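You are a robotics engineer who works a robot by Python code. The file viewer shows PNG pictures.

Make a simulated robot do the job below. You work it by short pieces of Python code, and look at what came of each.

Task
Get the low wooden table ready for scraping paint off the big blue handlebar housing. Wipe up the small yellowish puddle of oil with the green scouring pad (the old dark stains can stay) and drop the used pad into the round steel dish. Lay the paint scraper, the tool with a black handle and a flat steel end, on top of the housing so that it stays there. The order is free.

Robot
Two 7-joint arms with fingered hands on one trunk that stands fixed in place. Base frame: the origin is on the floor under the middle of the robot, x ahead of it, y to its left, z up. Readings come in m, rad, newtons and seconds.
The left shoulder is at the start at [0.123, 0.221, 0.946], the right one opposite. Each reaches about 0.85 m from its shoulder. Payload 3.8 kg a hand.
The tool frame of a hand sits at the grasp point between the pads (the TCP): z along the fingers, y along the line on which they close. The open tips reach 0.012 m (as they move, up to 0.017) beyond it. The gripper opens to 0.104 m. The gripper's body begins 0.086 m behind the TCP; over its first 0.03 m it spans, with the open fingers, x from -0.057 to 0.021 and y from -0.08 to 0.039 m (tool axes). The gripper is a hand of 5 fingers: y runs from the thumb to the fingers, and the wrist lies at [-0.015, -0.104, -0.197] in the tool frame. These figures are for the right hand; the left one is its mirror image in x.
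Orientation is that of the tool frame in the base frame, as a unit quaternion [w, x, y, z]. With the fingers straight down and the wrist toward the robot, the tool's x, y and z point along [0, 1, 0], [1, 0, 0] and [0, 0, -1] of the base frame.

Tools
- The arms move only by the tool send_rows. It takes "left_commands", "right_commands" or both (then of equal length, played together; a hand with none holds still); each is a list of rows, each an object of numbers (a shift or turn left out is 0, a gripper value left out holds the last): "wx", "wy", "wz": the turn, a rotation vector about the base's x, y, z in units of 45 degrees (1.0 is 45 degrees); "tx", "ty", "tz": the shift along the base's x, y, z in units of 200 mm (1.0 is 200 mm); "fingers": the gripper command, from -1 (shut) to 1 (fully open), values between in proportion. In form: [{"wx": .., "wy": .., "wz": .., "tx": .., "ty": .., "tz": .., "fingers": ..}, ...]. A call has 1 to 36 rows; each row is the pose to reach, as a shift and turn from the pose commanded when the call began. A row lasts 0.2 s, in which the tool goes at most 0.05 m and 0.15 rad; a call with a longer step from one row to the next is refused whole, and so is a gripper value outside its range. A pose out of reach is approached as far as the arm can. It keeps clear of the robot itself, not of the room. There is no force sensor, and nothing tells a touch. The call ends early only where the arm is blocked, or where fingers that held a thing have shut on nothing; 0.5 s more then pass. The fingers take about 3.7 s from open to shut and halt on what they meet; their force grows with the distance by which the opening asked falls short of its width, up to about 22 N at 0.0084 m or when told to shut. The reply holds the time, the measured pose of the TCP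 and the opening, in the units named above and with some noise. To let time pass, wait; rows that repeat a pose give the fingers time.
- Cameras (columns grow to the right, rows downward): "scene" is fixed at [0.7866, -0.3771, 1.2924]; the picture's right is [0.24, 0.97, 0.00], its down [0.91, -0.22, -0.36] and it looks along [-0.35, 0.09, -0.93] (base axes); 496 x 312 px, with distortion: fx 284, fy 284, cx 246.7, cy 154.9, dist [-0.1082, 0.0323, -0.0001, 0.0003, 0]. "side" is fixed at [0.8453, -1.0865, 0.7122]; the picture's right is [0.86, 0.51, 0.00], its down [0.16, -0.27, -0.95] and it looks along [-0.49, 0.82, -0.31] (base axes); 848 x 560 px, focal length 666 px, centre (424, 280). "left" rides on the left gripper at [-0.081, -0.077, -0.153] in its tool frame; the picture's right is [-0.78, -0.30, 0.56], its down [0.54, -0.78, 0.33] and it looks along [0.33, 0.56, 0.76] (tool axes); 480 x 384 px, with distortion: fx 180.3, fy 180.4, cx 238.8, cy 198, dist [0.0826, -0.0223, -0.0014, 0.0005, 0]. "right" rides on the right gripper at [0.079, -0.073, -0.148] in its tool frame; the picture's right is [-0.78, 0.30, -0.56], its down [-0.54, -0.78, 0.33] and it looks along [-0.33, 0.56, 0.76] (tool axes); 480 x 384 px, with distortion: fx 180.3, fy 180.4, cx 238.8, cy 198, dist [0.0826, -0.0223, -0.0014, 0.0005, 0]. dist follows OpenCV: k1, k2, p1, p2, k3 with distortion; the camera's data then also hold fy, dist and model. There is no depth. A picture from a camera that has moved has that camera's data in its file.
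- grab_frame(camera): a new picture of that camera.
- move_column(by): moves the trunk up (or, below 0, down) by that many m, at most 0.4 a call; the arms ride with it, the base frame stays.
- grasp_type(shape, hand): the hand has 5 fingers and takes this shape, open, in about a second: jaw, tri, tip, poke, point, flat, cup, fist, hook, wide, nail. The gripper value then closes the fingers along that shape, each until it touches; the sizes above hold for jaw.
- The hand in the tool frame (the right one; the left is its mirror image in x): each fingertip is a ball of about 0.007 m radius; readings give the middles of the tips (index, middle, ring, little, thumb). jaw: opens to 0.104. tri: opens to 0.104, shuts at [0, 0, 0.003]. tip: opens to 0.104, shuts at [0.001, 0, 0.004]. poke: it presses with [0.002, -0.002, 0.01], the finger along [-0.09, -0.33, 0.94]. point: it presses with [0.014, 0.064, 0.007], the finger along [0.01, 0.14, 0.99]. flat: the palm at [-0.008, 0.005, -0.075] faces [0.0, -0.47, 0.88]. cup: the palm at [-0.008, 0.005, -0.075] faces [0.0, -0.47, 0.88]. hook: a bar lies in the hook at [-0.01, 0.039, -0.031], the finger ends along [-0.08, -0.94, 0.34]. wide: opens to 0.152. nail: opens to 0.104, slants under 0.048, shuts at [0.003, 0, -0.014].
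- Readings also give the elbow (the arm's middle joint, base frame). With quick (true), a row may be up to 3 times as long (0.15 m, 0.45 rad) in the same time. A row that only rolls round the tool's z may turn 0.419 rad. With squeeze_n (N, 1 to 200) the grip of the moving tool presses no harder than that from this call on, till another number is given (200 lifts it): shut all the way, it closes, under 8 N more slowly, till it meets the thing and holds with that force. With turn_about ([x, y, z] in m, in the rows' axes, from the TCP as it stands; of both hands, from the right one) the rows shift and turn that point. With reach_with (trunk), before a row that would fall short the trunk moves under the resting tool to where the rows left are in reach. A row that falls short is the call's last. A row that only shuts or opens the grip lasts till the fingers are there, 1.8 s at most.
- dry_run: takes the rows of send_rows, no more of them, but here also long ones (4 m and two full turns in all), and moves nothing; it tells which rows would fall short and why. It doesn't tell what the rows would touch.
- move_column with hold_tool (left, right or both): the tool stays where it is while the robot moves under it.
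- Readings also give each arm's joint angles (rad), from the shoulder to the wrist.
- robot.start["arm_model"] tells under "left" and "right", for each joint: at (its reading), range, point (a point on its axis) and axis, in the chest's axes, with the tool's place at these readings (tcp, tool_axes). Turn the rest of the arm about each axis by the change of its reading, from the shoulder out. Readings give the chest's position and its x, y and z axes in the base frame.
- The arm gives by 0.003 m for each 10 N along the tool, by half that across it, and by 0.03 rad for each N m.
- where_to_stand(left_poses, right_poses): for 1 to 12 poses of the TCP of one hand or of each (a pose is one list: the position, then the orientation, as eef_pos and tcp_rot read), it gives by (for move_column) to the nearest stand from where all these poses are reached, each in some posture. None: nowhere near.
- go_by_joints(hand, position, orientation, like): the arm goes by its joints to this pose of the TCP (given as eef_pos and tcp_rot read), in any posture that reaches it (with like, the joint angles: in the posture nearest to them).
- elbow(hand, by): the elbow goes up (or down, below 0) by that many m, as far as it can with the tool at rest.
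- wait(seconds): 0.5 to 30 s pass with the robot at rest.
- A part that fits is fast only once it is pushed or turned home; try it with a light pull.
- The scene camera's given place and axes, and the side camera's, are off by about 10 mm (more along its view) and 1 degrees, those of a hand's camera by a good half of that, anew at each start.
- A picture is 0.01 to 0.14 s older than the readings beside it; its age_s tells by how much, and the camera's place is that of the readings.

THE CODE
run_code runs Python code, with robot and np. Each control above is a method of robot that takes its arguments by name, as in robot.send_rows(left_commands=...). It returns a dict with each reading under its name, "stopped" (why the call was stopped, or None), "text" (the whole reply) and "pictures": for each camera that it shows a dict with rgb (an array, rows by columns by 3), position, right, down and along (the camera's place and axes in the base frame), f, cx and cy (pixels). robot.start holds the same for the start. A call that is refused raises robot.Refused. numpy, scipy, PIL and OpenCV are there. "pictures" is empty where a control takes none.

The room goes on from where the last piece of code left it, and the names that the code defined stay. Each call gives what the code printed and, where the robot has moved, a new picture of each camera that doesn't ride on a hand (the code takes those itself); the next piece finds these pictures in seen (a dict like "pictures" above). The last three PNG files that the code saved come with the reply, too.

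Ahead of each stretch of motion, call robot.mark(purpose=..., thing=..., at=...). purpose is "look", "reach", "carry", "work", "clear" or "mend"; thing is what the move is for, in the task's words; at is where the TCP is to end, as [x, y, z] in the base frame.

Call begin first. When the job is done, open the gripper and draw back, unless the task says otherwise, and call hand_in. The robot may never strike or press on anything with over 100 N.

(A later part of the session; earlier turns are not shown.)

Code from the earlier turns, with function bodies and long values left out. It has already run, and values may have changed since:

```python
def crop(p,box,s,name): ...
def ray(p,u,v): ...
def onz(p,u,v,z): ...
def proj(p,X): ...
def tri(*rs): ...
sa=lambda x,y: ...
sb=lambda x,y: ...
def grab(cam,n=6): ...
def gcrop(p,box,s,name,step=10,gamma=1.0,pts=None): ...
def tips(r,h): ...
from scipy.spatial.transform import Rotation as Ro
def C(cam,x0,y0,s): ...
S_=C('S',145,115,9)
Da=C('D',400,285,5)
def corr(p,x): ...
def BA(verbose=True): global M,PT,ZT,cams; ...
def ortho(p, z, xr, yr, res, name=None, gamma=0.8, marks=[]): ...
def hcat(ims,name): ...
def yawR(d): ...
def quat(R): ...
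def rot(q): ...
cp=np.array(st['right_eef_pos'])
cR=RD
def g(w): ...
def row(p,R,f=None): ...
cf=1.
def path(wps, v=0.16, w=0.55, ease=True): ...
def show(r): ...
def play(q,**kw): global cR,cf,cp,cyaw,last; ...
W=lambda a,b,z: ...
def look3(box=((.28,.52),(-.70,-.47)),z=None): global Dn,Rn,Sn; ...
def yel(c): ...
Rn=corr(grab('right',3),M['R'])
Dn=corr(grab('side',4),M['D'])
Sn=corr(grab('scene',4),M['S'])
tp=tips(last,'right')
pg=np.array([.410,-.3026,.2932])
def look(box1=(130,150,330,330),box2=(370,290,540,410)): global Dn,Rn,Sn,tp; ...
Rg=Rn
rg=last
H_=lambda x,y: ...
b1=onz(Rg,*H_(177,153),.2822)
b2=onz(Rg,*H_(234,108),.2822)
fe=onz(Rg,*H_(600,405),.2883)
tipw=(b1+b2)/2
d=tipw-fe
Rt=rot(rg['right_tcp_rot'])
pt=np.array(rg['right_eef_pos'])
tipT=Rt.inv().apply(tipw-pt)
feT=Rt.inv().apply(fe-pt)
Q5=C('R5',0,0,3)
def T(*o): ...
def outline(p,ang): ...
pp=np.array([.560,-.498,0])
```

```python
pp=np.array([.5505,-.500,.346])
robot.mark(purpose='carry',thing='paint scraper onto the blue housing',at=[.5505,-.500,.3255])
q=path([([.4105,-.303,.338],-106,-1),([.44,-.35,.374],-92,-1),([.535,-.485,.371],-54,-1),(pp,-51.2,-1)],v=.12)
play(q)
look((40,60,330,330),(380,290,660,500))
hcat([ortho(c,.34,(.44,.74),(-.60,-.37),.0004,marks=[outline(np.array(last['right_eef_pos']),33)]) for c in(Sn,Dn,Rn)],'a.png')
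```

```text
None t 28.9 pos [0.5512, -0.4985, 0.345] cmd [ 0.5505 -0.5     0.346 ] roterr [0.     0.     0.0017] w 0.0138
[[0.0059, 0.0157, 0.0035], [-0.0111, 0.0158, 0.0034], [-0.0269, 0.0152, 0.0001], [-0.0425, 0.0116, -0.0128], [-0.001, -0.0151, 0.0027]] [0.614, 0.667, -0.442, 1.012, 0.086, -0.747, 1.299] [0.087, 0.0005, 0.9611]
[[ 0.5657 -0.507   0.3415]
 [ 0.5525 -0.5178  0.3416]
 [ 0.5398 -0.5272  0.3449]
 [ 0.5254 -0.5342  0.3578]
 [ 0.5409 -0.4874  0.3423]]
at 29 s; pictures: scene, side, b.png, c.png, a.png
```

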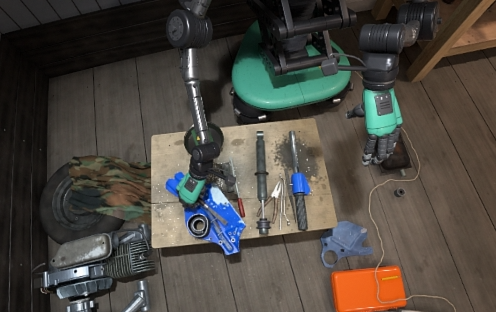

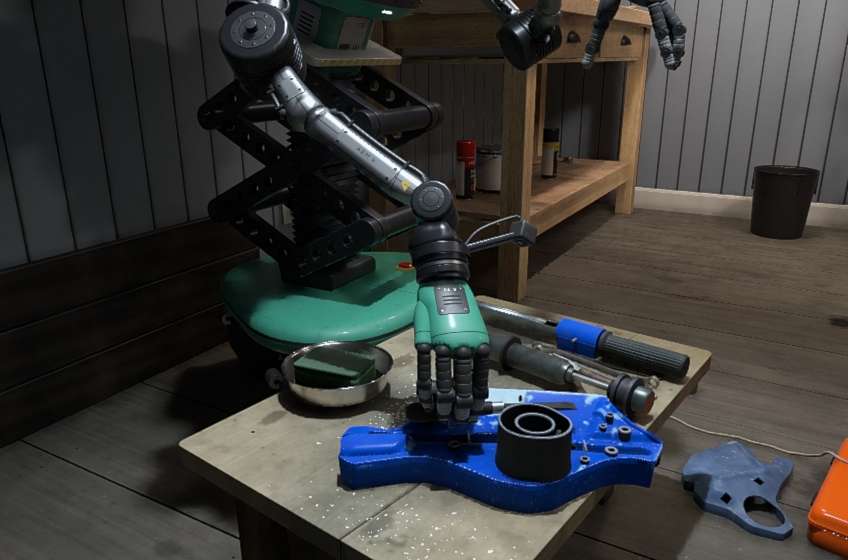

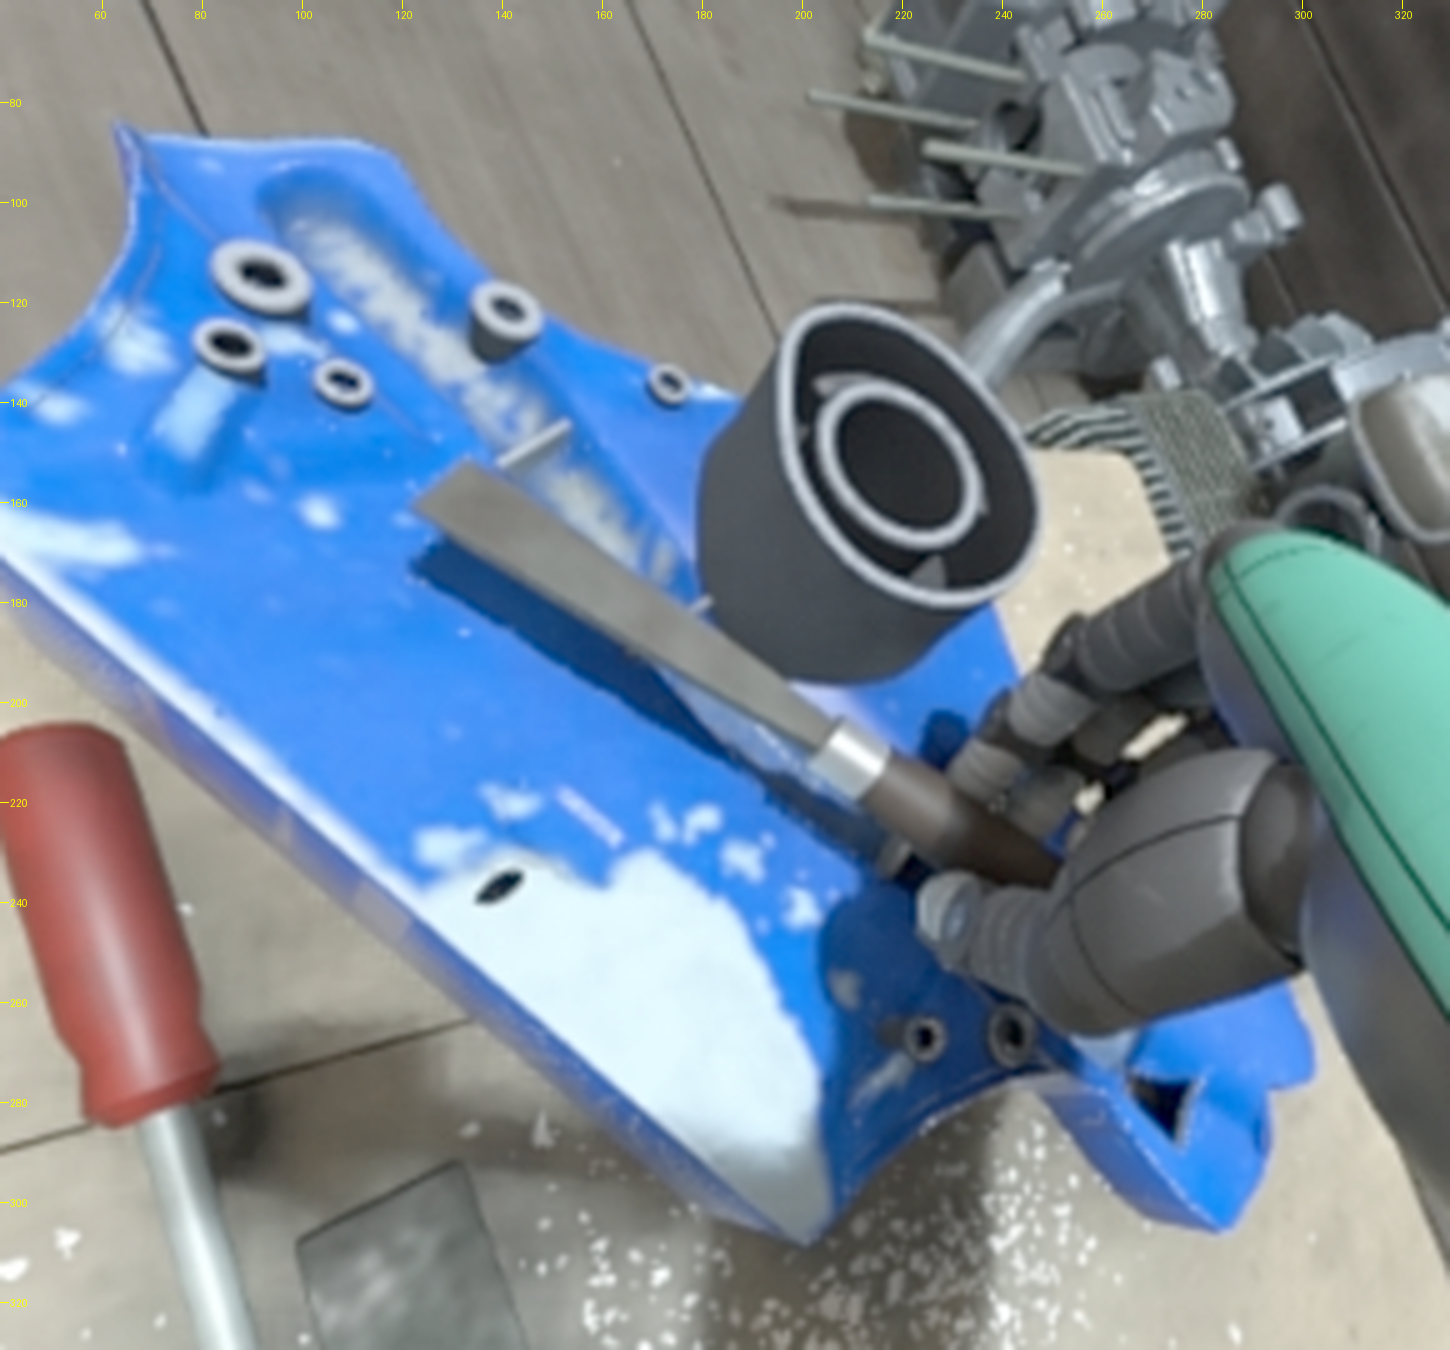

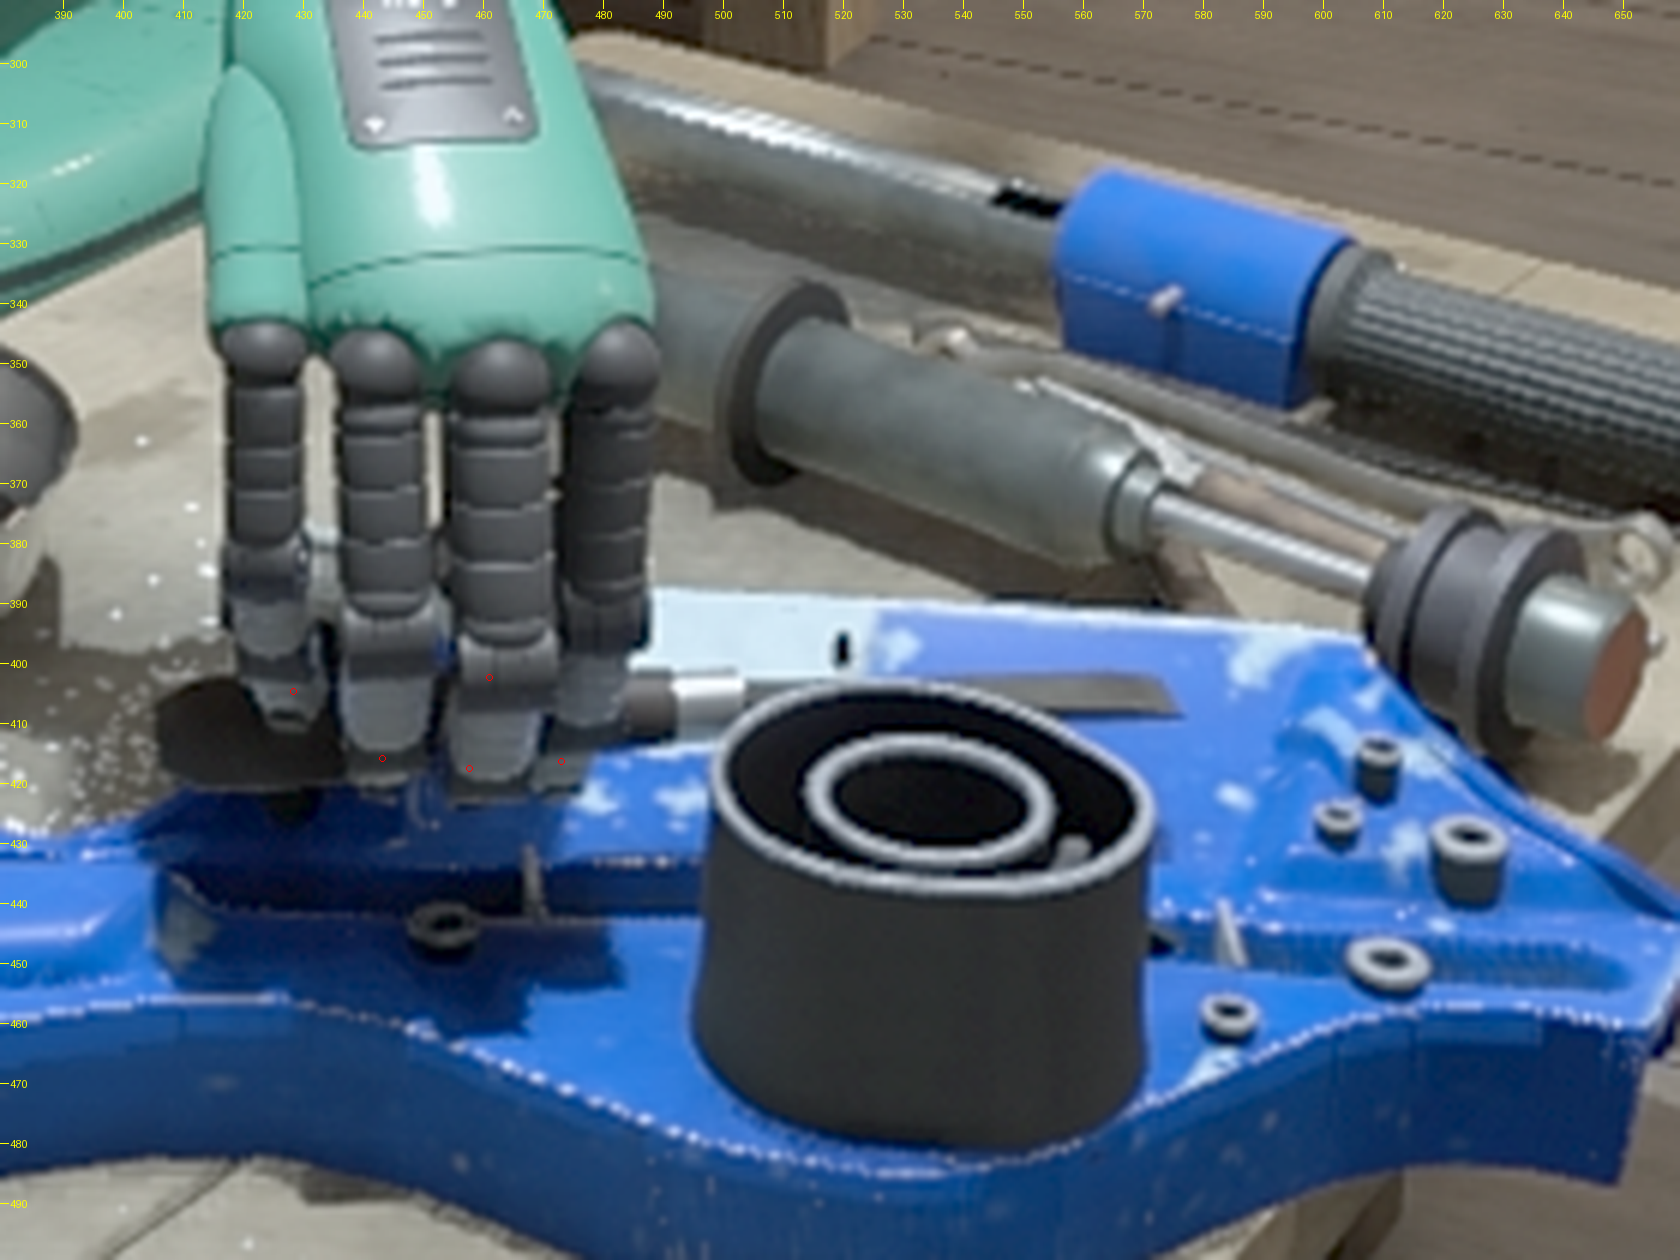

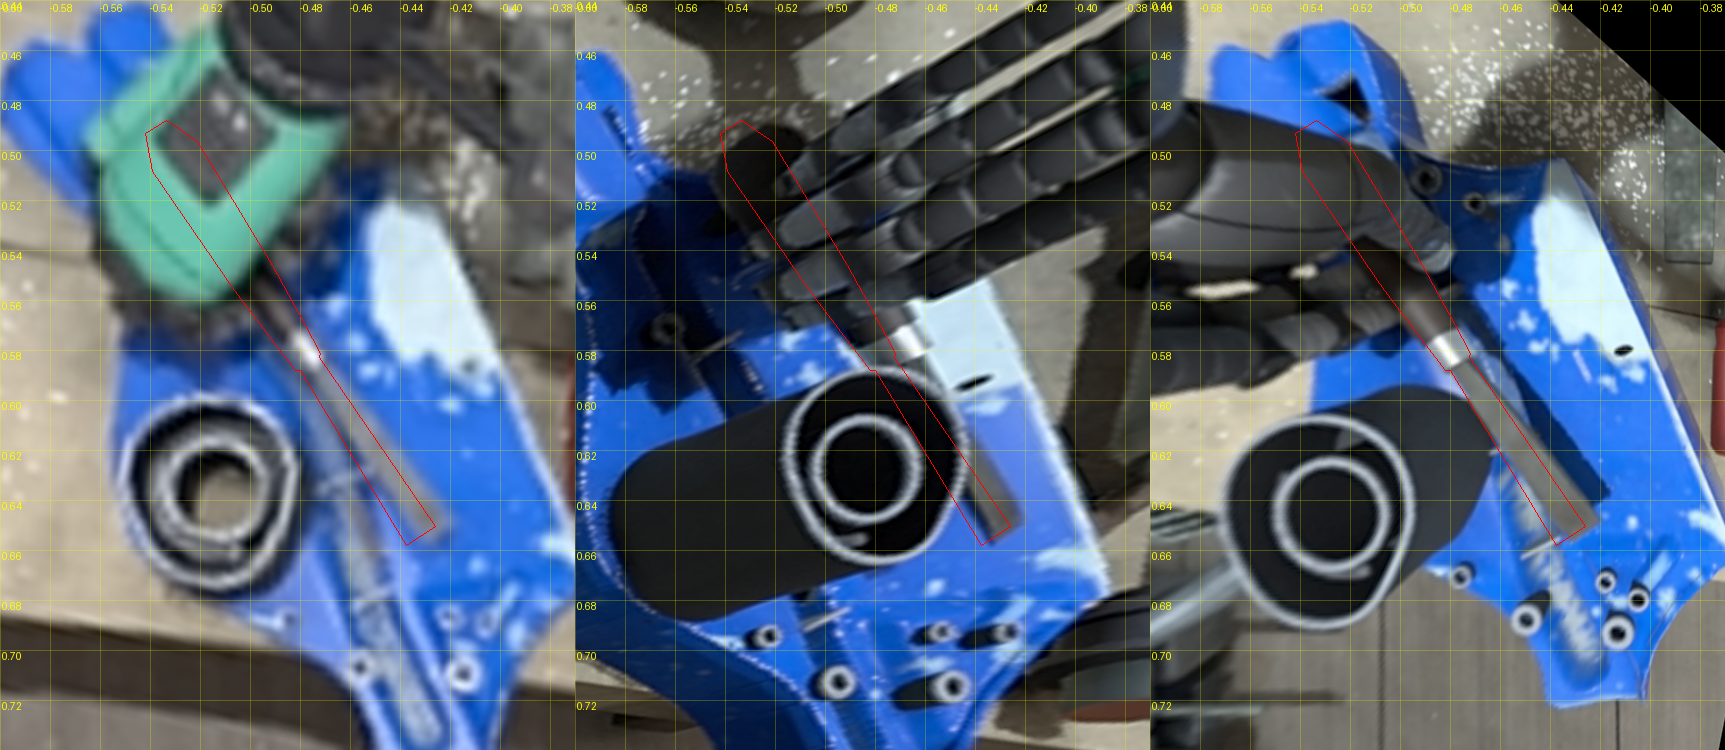

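```python
print(tri(ray(Rn,40+412/5-.5,60+507/5-.5),ray(Dn,380+1160/6-.5,290+675/6-.5)),tri(ray(Rn,40+468/5-.5,60+457/5-.5),ray(Dn,380+1184/6-.5,290+716/6-.5)))
def playR(ps,**kw):
    global cp,cR,cf,last
    last=robot.send_rows(right_commands=[row(p,R,f) for p,R,f in ps],**kw)
    cp,cR,cf=np.array(ps[-1][0]),ps[-1][1],ps[-1][2];show(last)
pl=np.array([.5515,-.5005,.3255])
Rl=lambda t:yawR(-51.2-1.3*t)*Ro.from_rotvec([0,-np.radians(2.5)*t,0])
print(Rl(1).apply([1,0,0]))
assert Rl(1).apply([1,0,0])[2]<0
robot.mark(purpose='carry',thing='paint scraper onto the blue housing',at=list(pl))
a=cp.copy()
playR([(a+(pl-a)*t,Rl(t),-1) for t in(.25,.55,.8,.94,1)])
look((60,100,330,330),(380,350,660,500))
```

```text
(array([ 0.6487, -0.4199,  0.3398]), [0.00029233441107328316, 0.0002923344110731857]) (array([ 0.6574, -0.4318,  0.3394]), [8.974380367837211e-05, 8.974380367826177e-05])
[ 0.7926  0.6082 -0.0436]
None t 30.4 pos [0.5506, -0.4994, 0.3252] cmd [ 0.5515 -0.5005  0.3255] roterr [-0.002   0.0001  0.0036] w 0.0138
[[0.0059, 0.0157, 0.0035], [-0.011, 0.0155, 0.004], [-0.027, 0.0135, -0.0001], [-0.0425, 0.0116, -0.0128], [-0.001, -0.0151, 0.0027]] [0.688, 0.593, -0.466, 0.857, 0.014, -0.728, 1.312] [0.0869, 0.0006, 0.9611]
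[[ 0.5647 -0.5083  0.3215]
 [ 0.5512 -0.5185  0.3217]
 [ 0.5375 -0.5266  0.3265]
 [ 0.5245 -0.5342  0.3399]
 [ 0.5405 -0.4881  0.3225]]
at 30 s; pictures: scene, side, b.png, c.png
```

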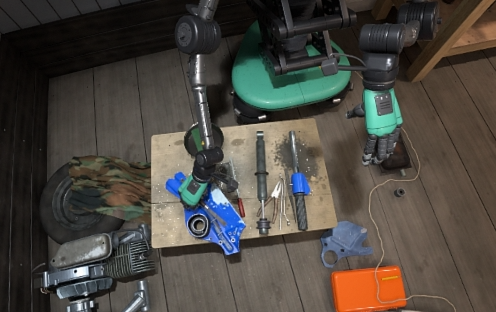

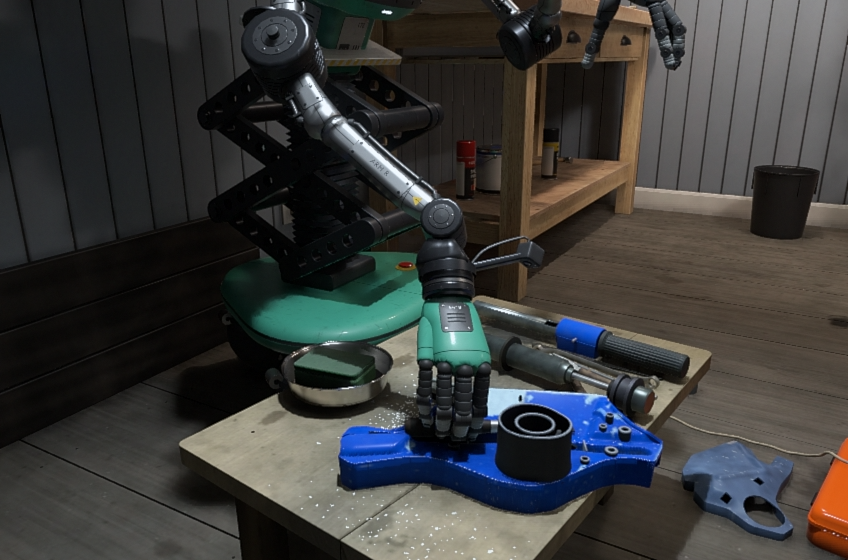

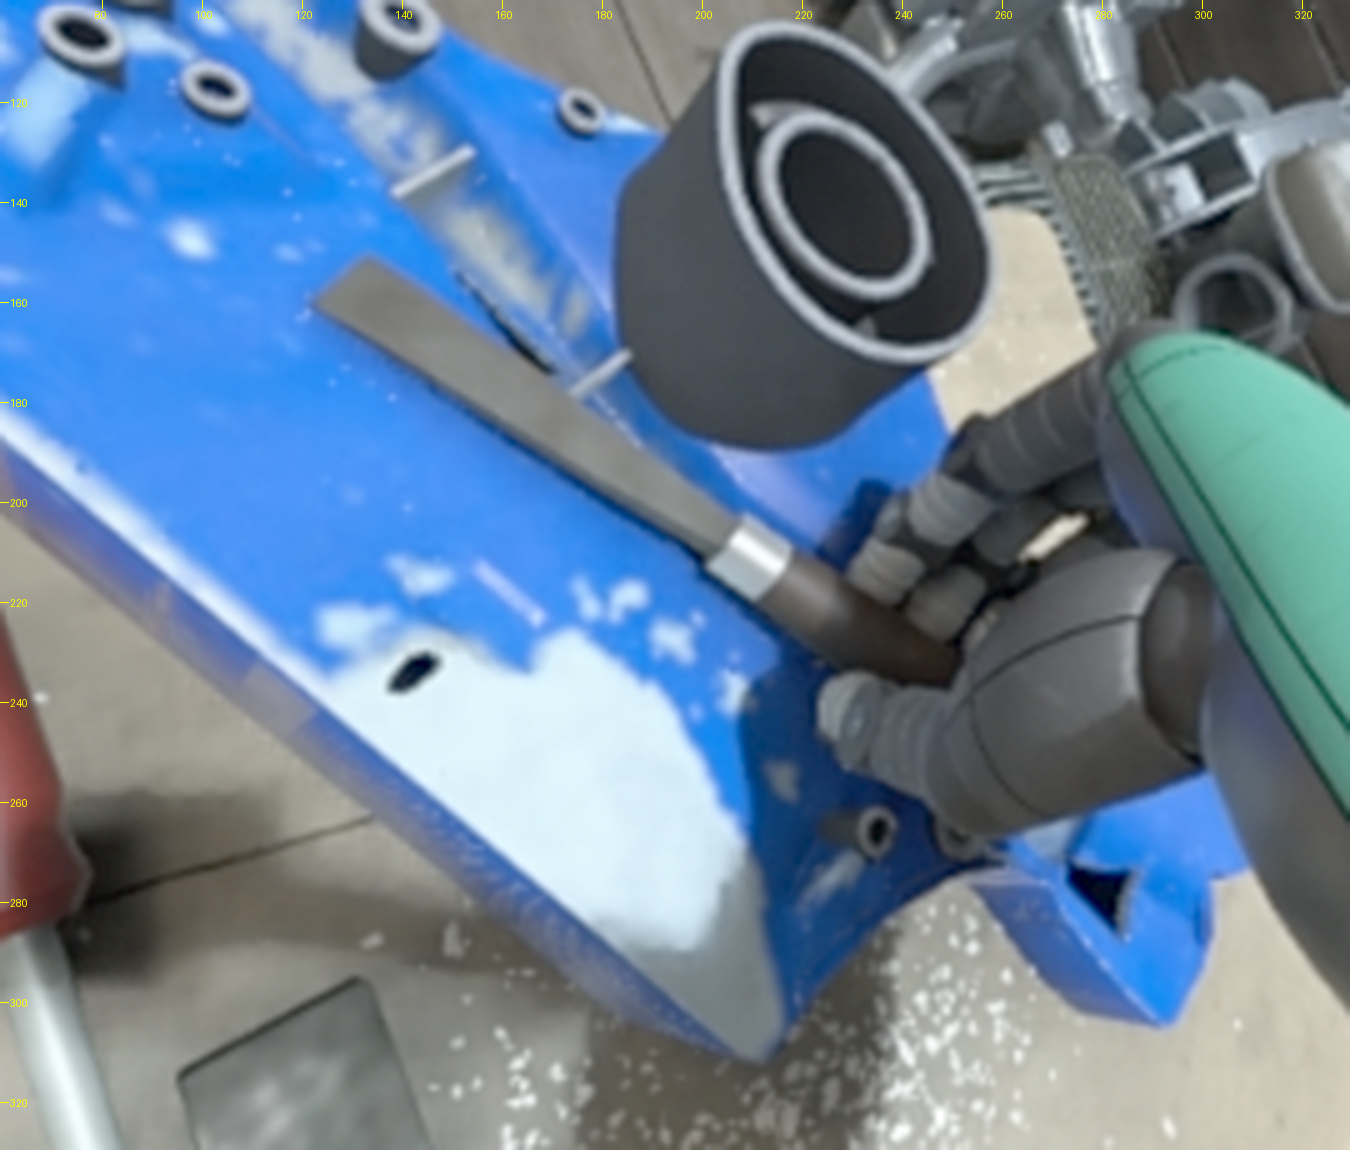

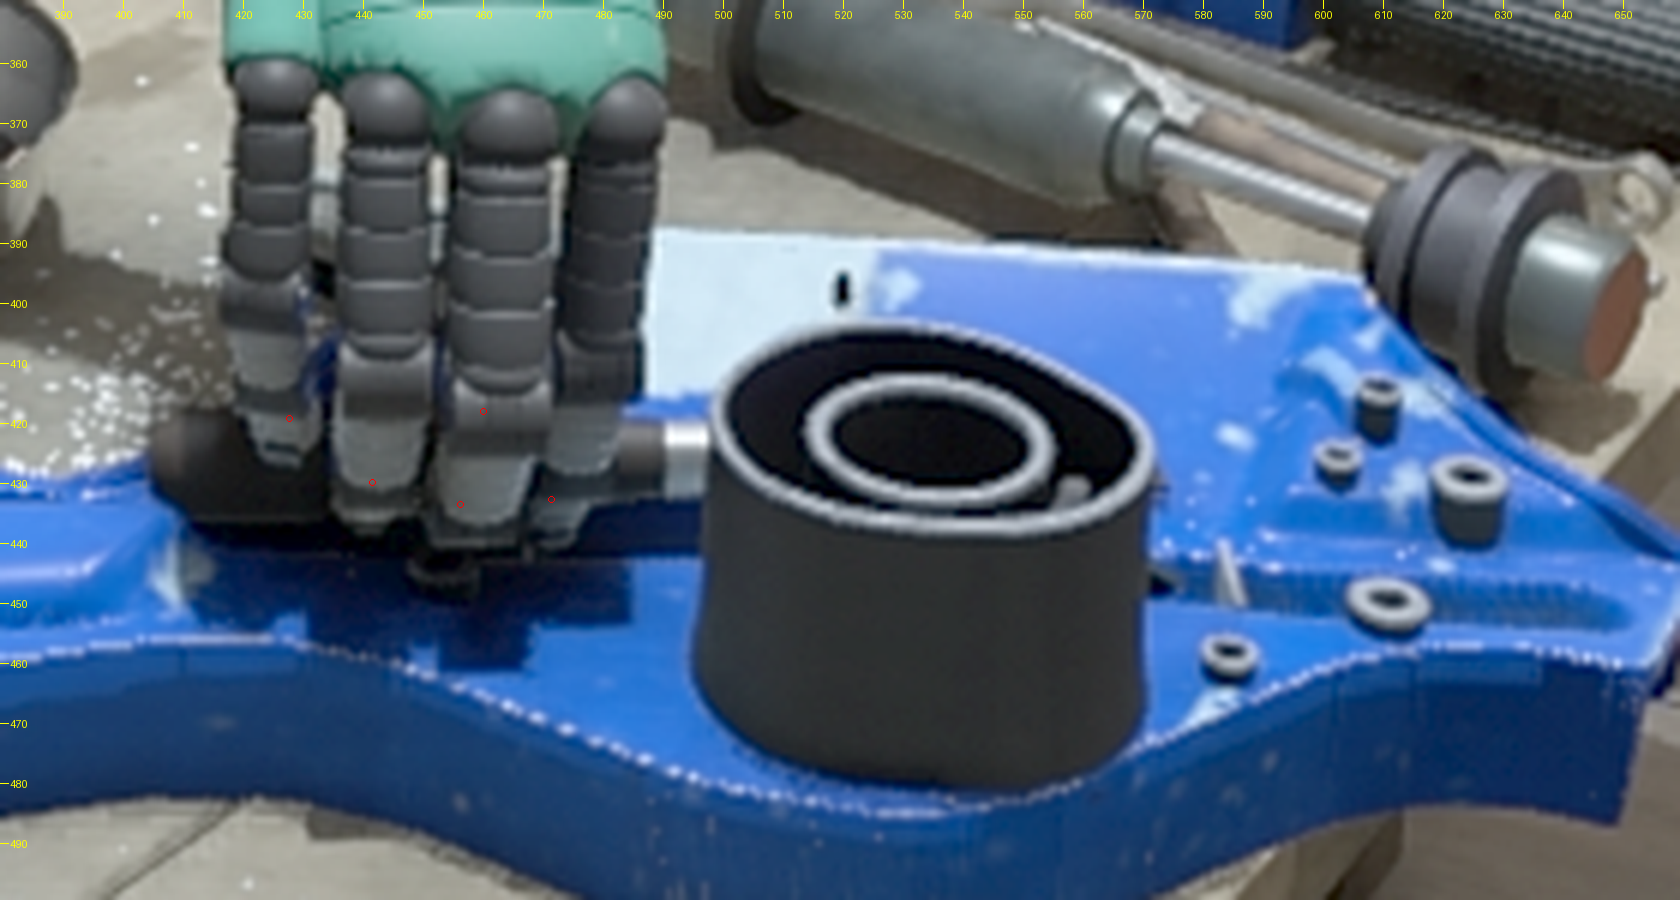

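```python
robot.mark(purpose='clear',thing='paint scraper on the blue housing',at=list(pl))
playR([(pl,cR,g(.027))])
look((60,100,330,330),(380,350,660,500))
```

```text
None t 31.9 pos [0.5512, -0.4989, 0.326] cmd [ 0.5515 -0.5005  0.3255] roterr [-0.004  -0.0006  0.0017] w 0.0269
[[0.0061, 0.0203, 0.0039], [-0.0113, 0.0217, 0.0031], [-0.0262, 0.0217, 0.0002], [-0.0417, 0.0238, -0.0116], [-0.0003, -0.0222, 0.0033]] [0.686, 0.593, -0.464, 0.864, 0.012, -0.731, 1.314] [0.0865, 0.001, 0.9612]
[[ 0.5683 -0.5114  0.3219]
 [ 0.5554 -0.5231  0.3235]
 [ 0.5437 -0.5321  0.3271]
 [ 0.5331 -0.5428  0.3396]
 [ 0.5373 -0.4816  0.3226]]
at 32 s; pictures: scene, side, b.png, c.png
```

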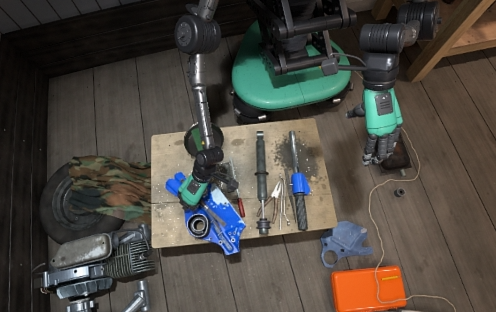

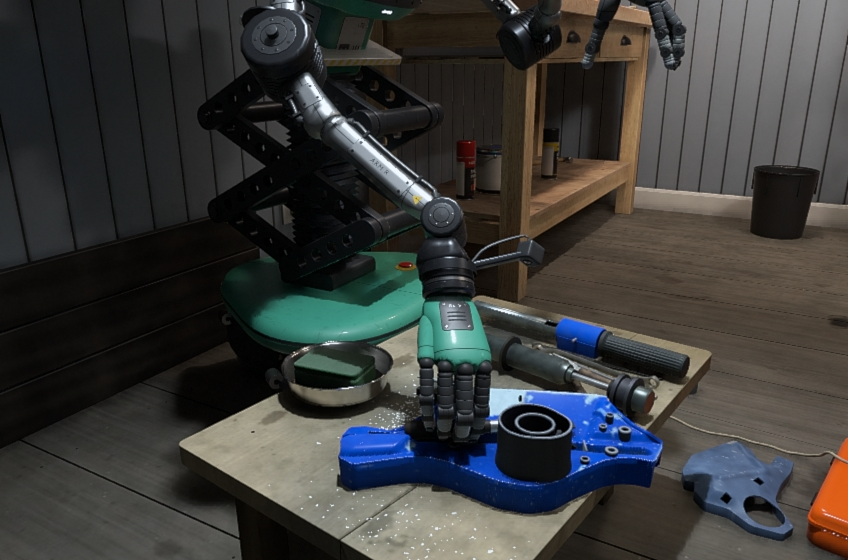

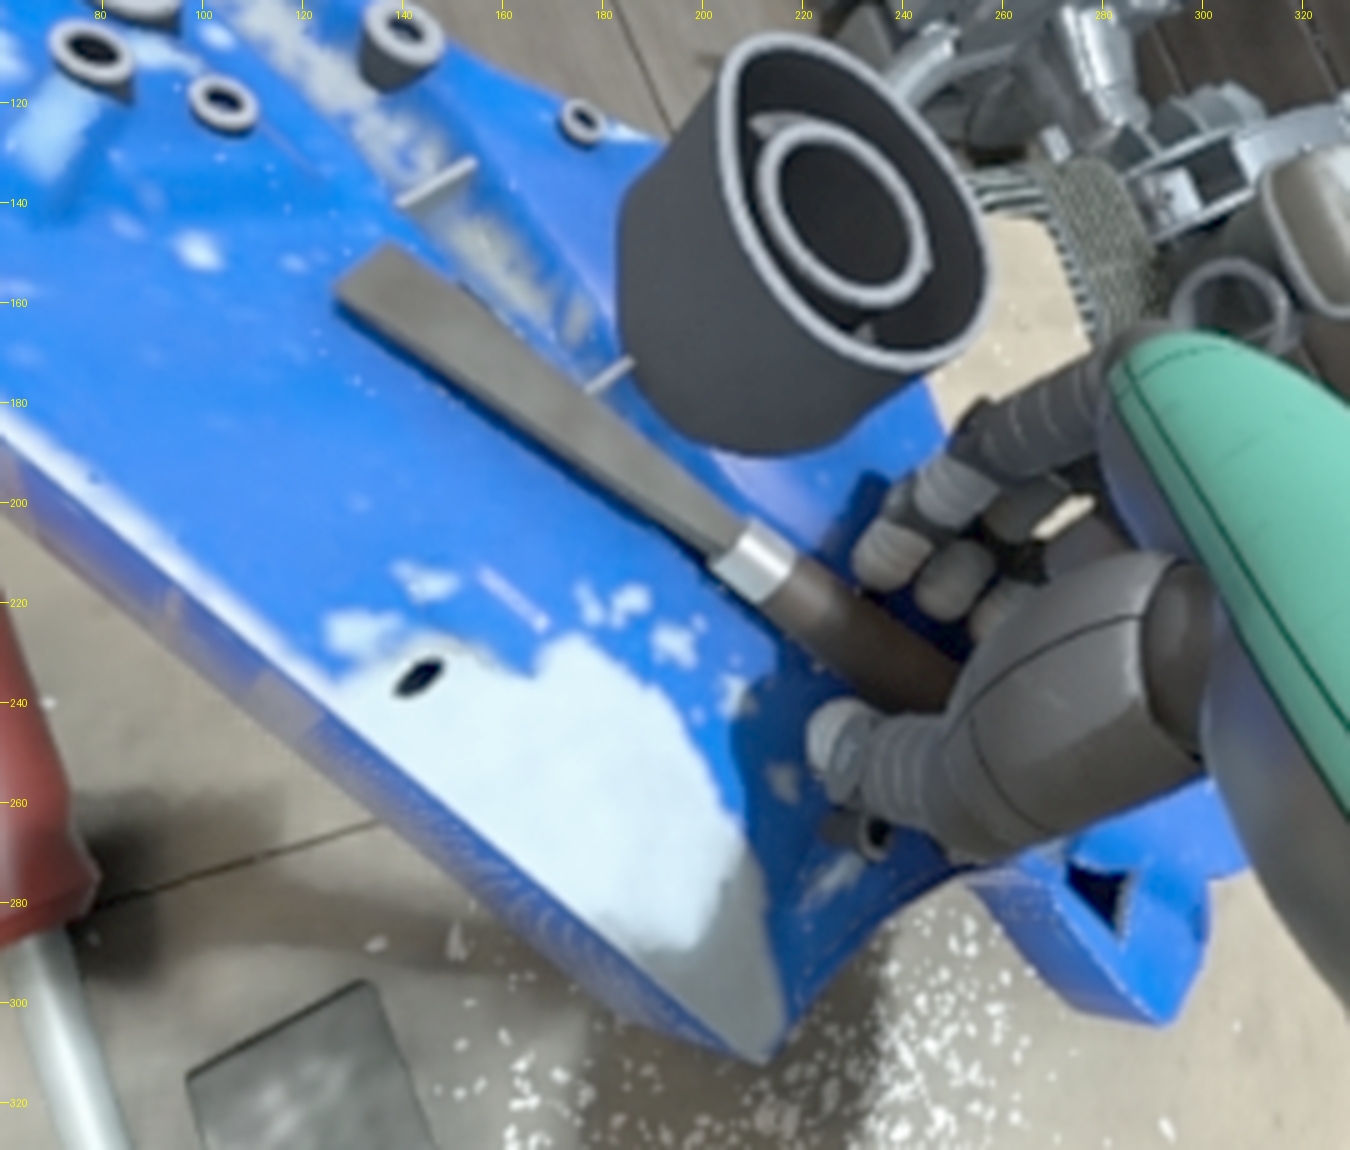

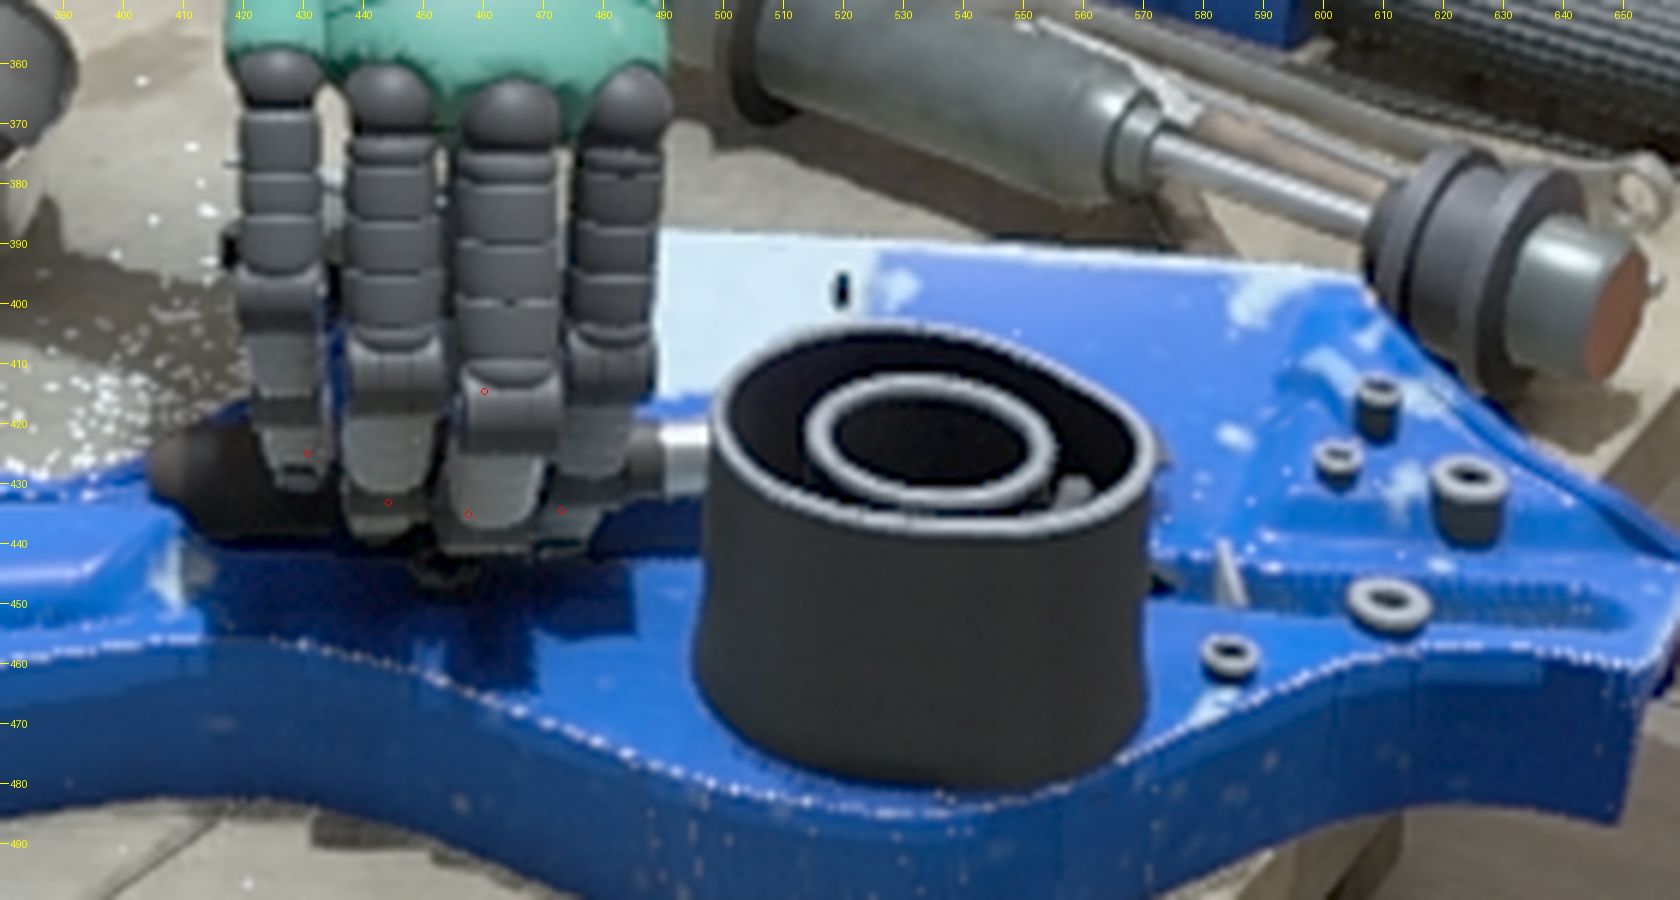

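```python
pe=np.array([.42,-.54,.52])
robot.mark(purpose='clear',thing='paint scraper on the blue housing',at=list(pe))
cyaw=-52.5
q=path([(pl+[0,0,.03],-52.5,g(.028)),(pl+[-.012,-.002,.075],-50,g(.045)),(pe,-35,1)],v=.11)
playR([(a[:3],yawR(a[3])*Ro.from_rotvec([0,-np.radians(2.5)*(1-(i+1)/len(q)),0]),float(np.clip(a[4],-1,1))) for i,a in enumerate(q)],squeeze_n=200)
Rn=corr(grab('right',4),M['R']);Dn=corr(grab('side',4),M['D']);Sn=corr(grab('scene',6),M['S'])
hcat([ortho(c,.31,(.22,.78),(-.70,0.04),.0008) for c in(cams['S'],Sn)],'a.png')
gcrop(Rn,(0,0,480,384),3,'b.png',step=20,gamma=.8)
gcrop(Dn,(170,285,720,540),3,'c.png',step=20,gamma=.8)
```

```text
None t 35.1 pos [0.4198, -0.5385, 0.5183] cmd [ 0.42 -0.54  0.52] roterr [ 0.0018  0.0009 -0.0013] w 0.0984
[[0.0055, 0.057, 0.0029], [-0.011, 0.059, 0.0036], [-0.027, 0.0596, -0.0002], [-0.0424, 0.056, -0.0183], [-0.0009, -0.0595, 0.0019]] [-0.723, 1.159, 0.567, 1.906, 0.49, -0.686, 1.175] [0.0869, 0.0003, 0.962]
at 35 s; pictures: scene, side, a.png, b.png, c.png
```

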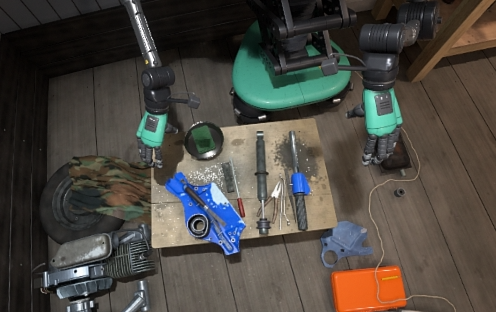

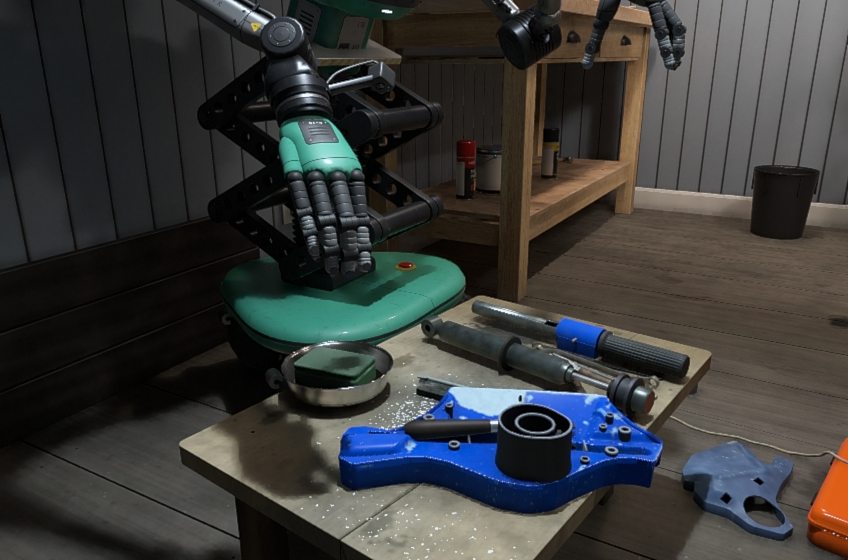

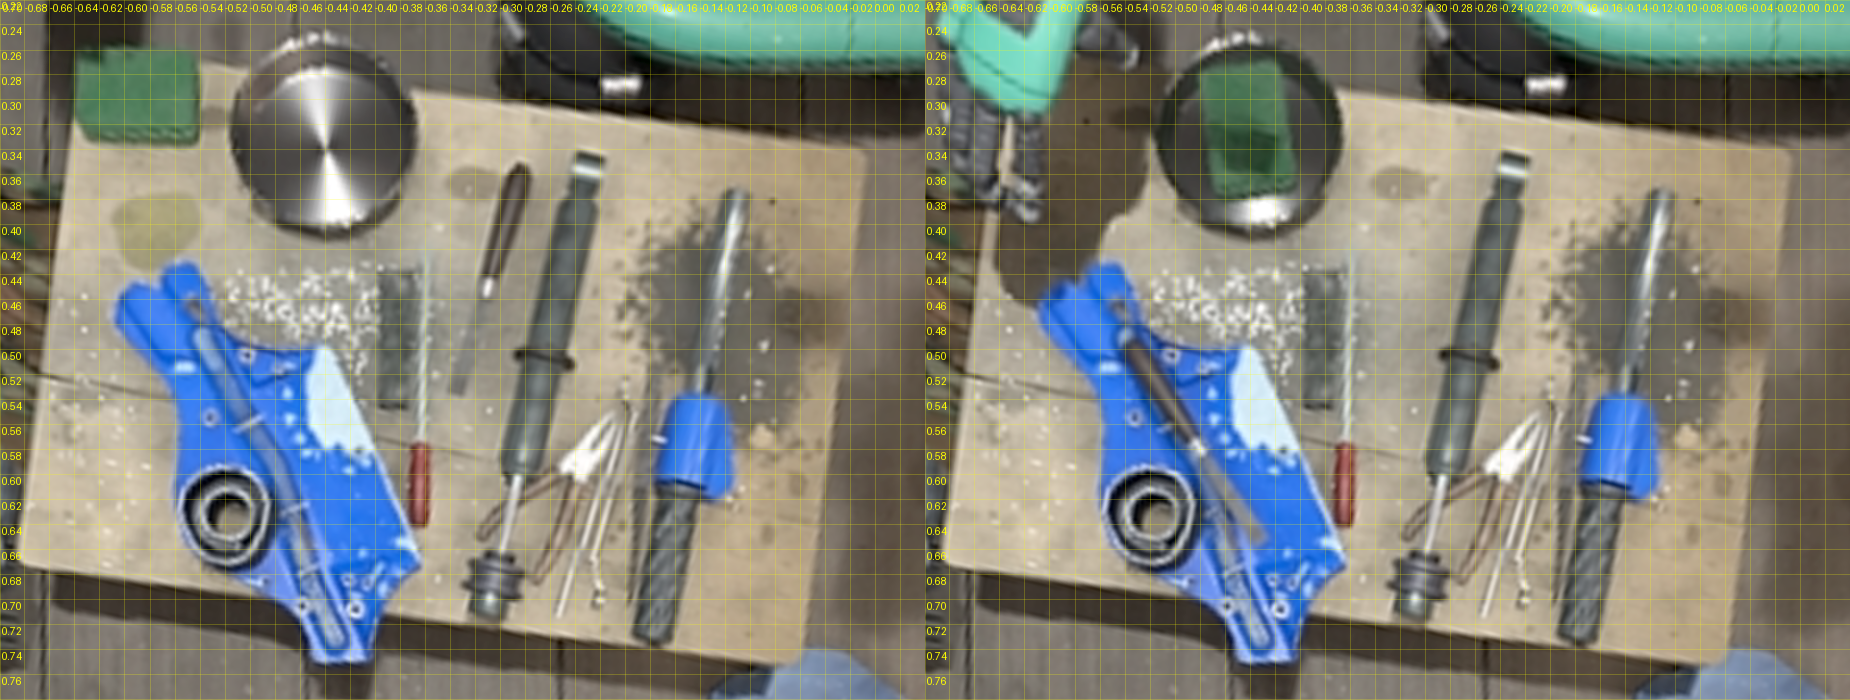

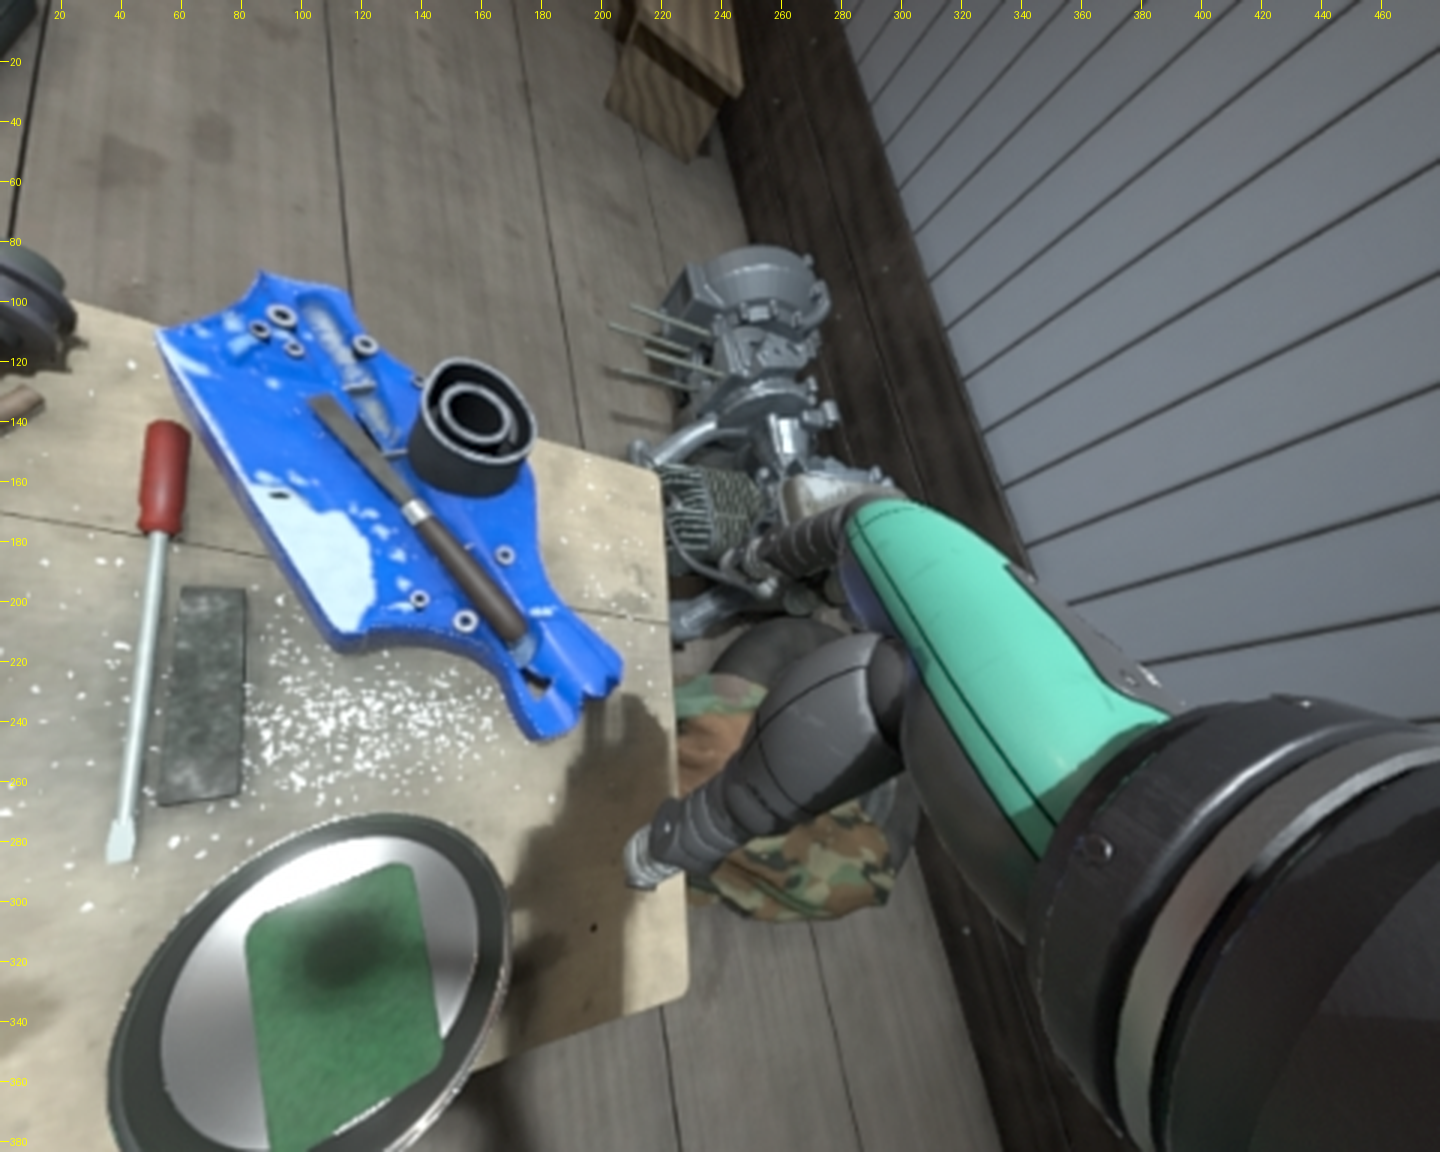

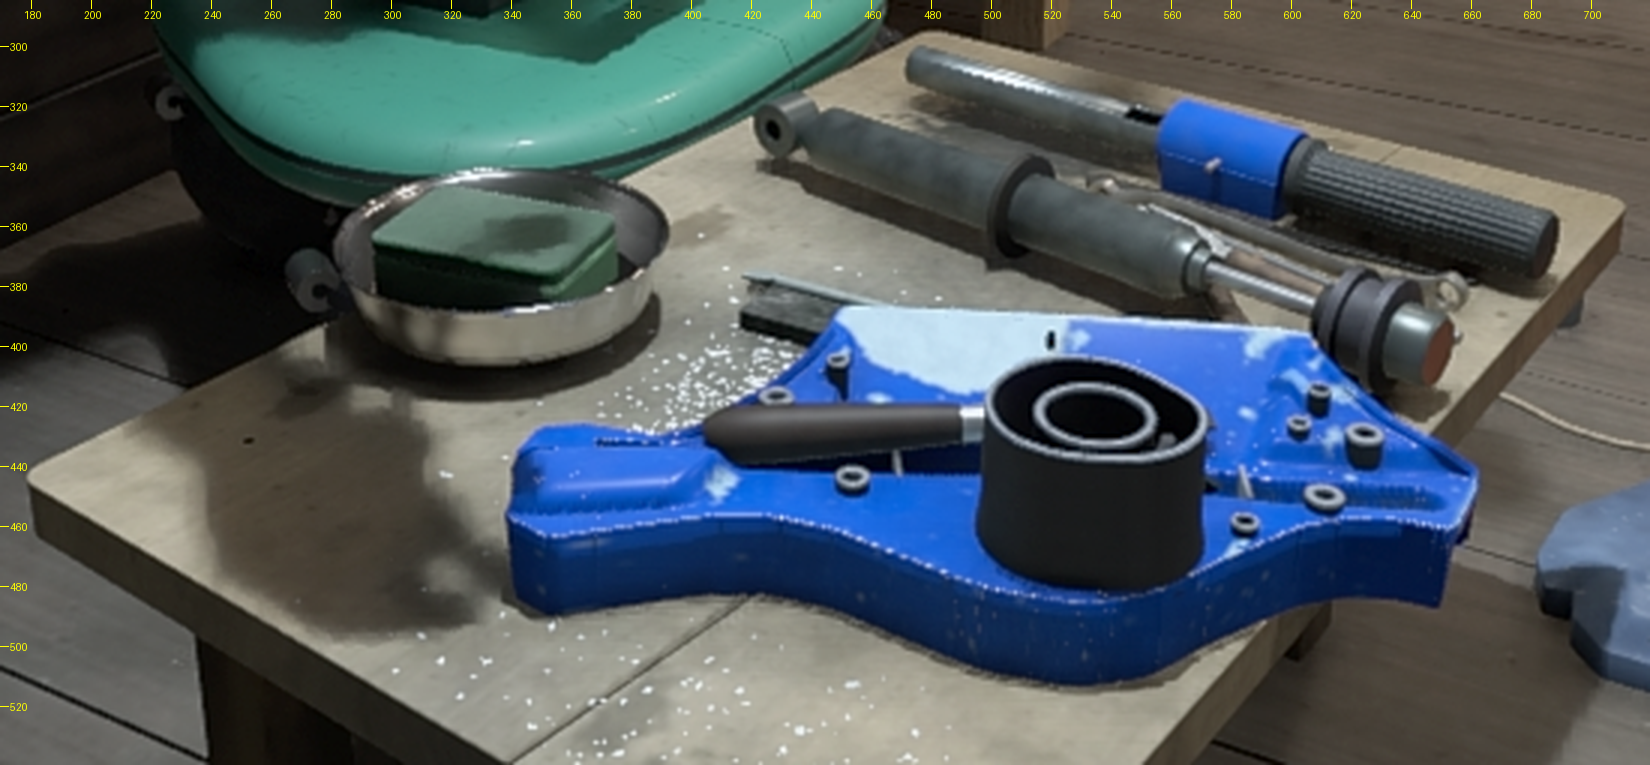

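```python
Rf=corr(grab('right',12),M['R'])
hcat([yel(cams['R0']),yel(Rf),ortho(Rf,ZT,(.30,.48),(-.69,-.49),.0005,gamma=.6)],'a.png')
print(np.abs(Rf['rgb'][125:220,95:185].astype(float)-Rn['rgb'][125:220,95:185]).mean())
```

```text
1.5628849902534112
at 35 s; pictures: a.png
```

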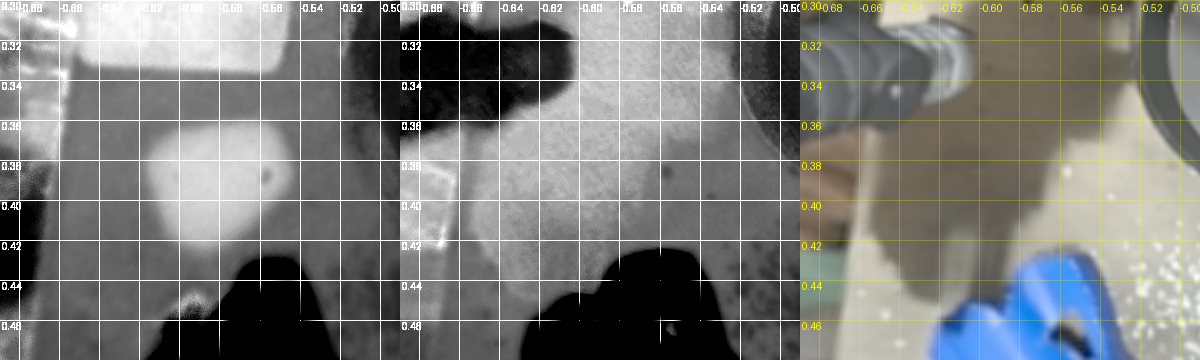

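Request:
hand_in()

```text
Handed in.
```

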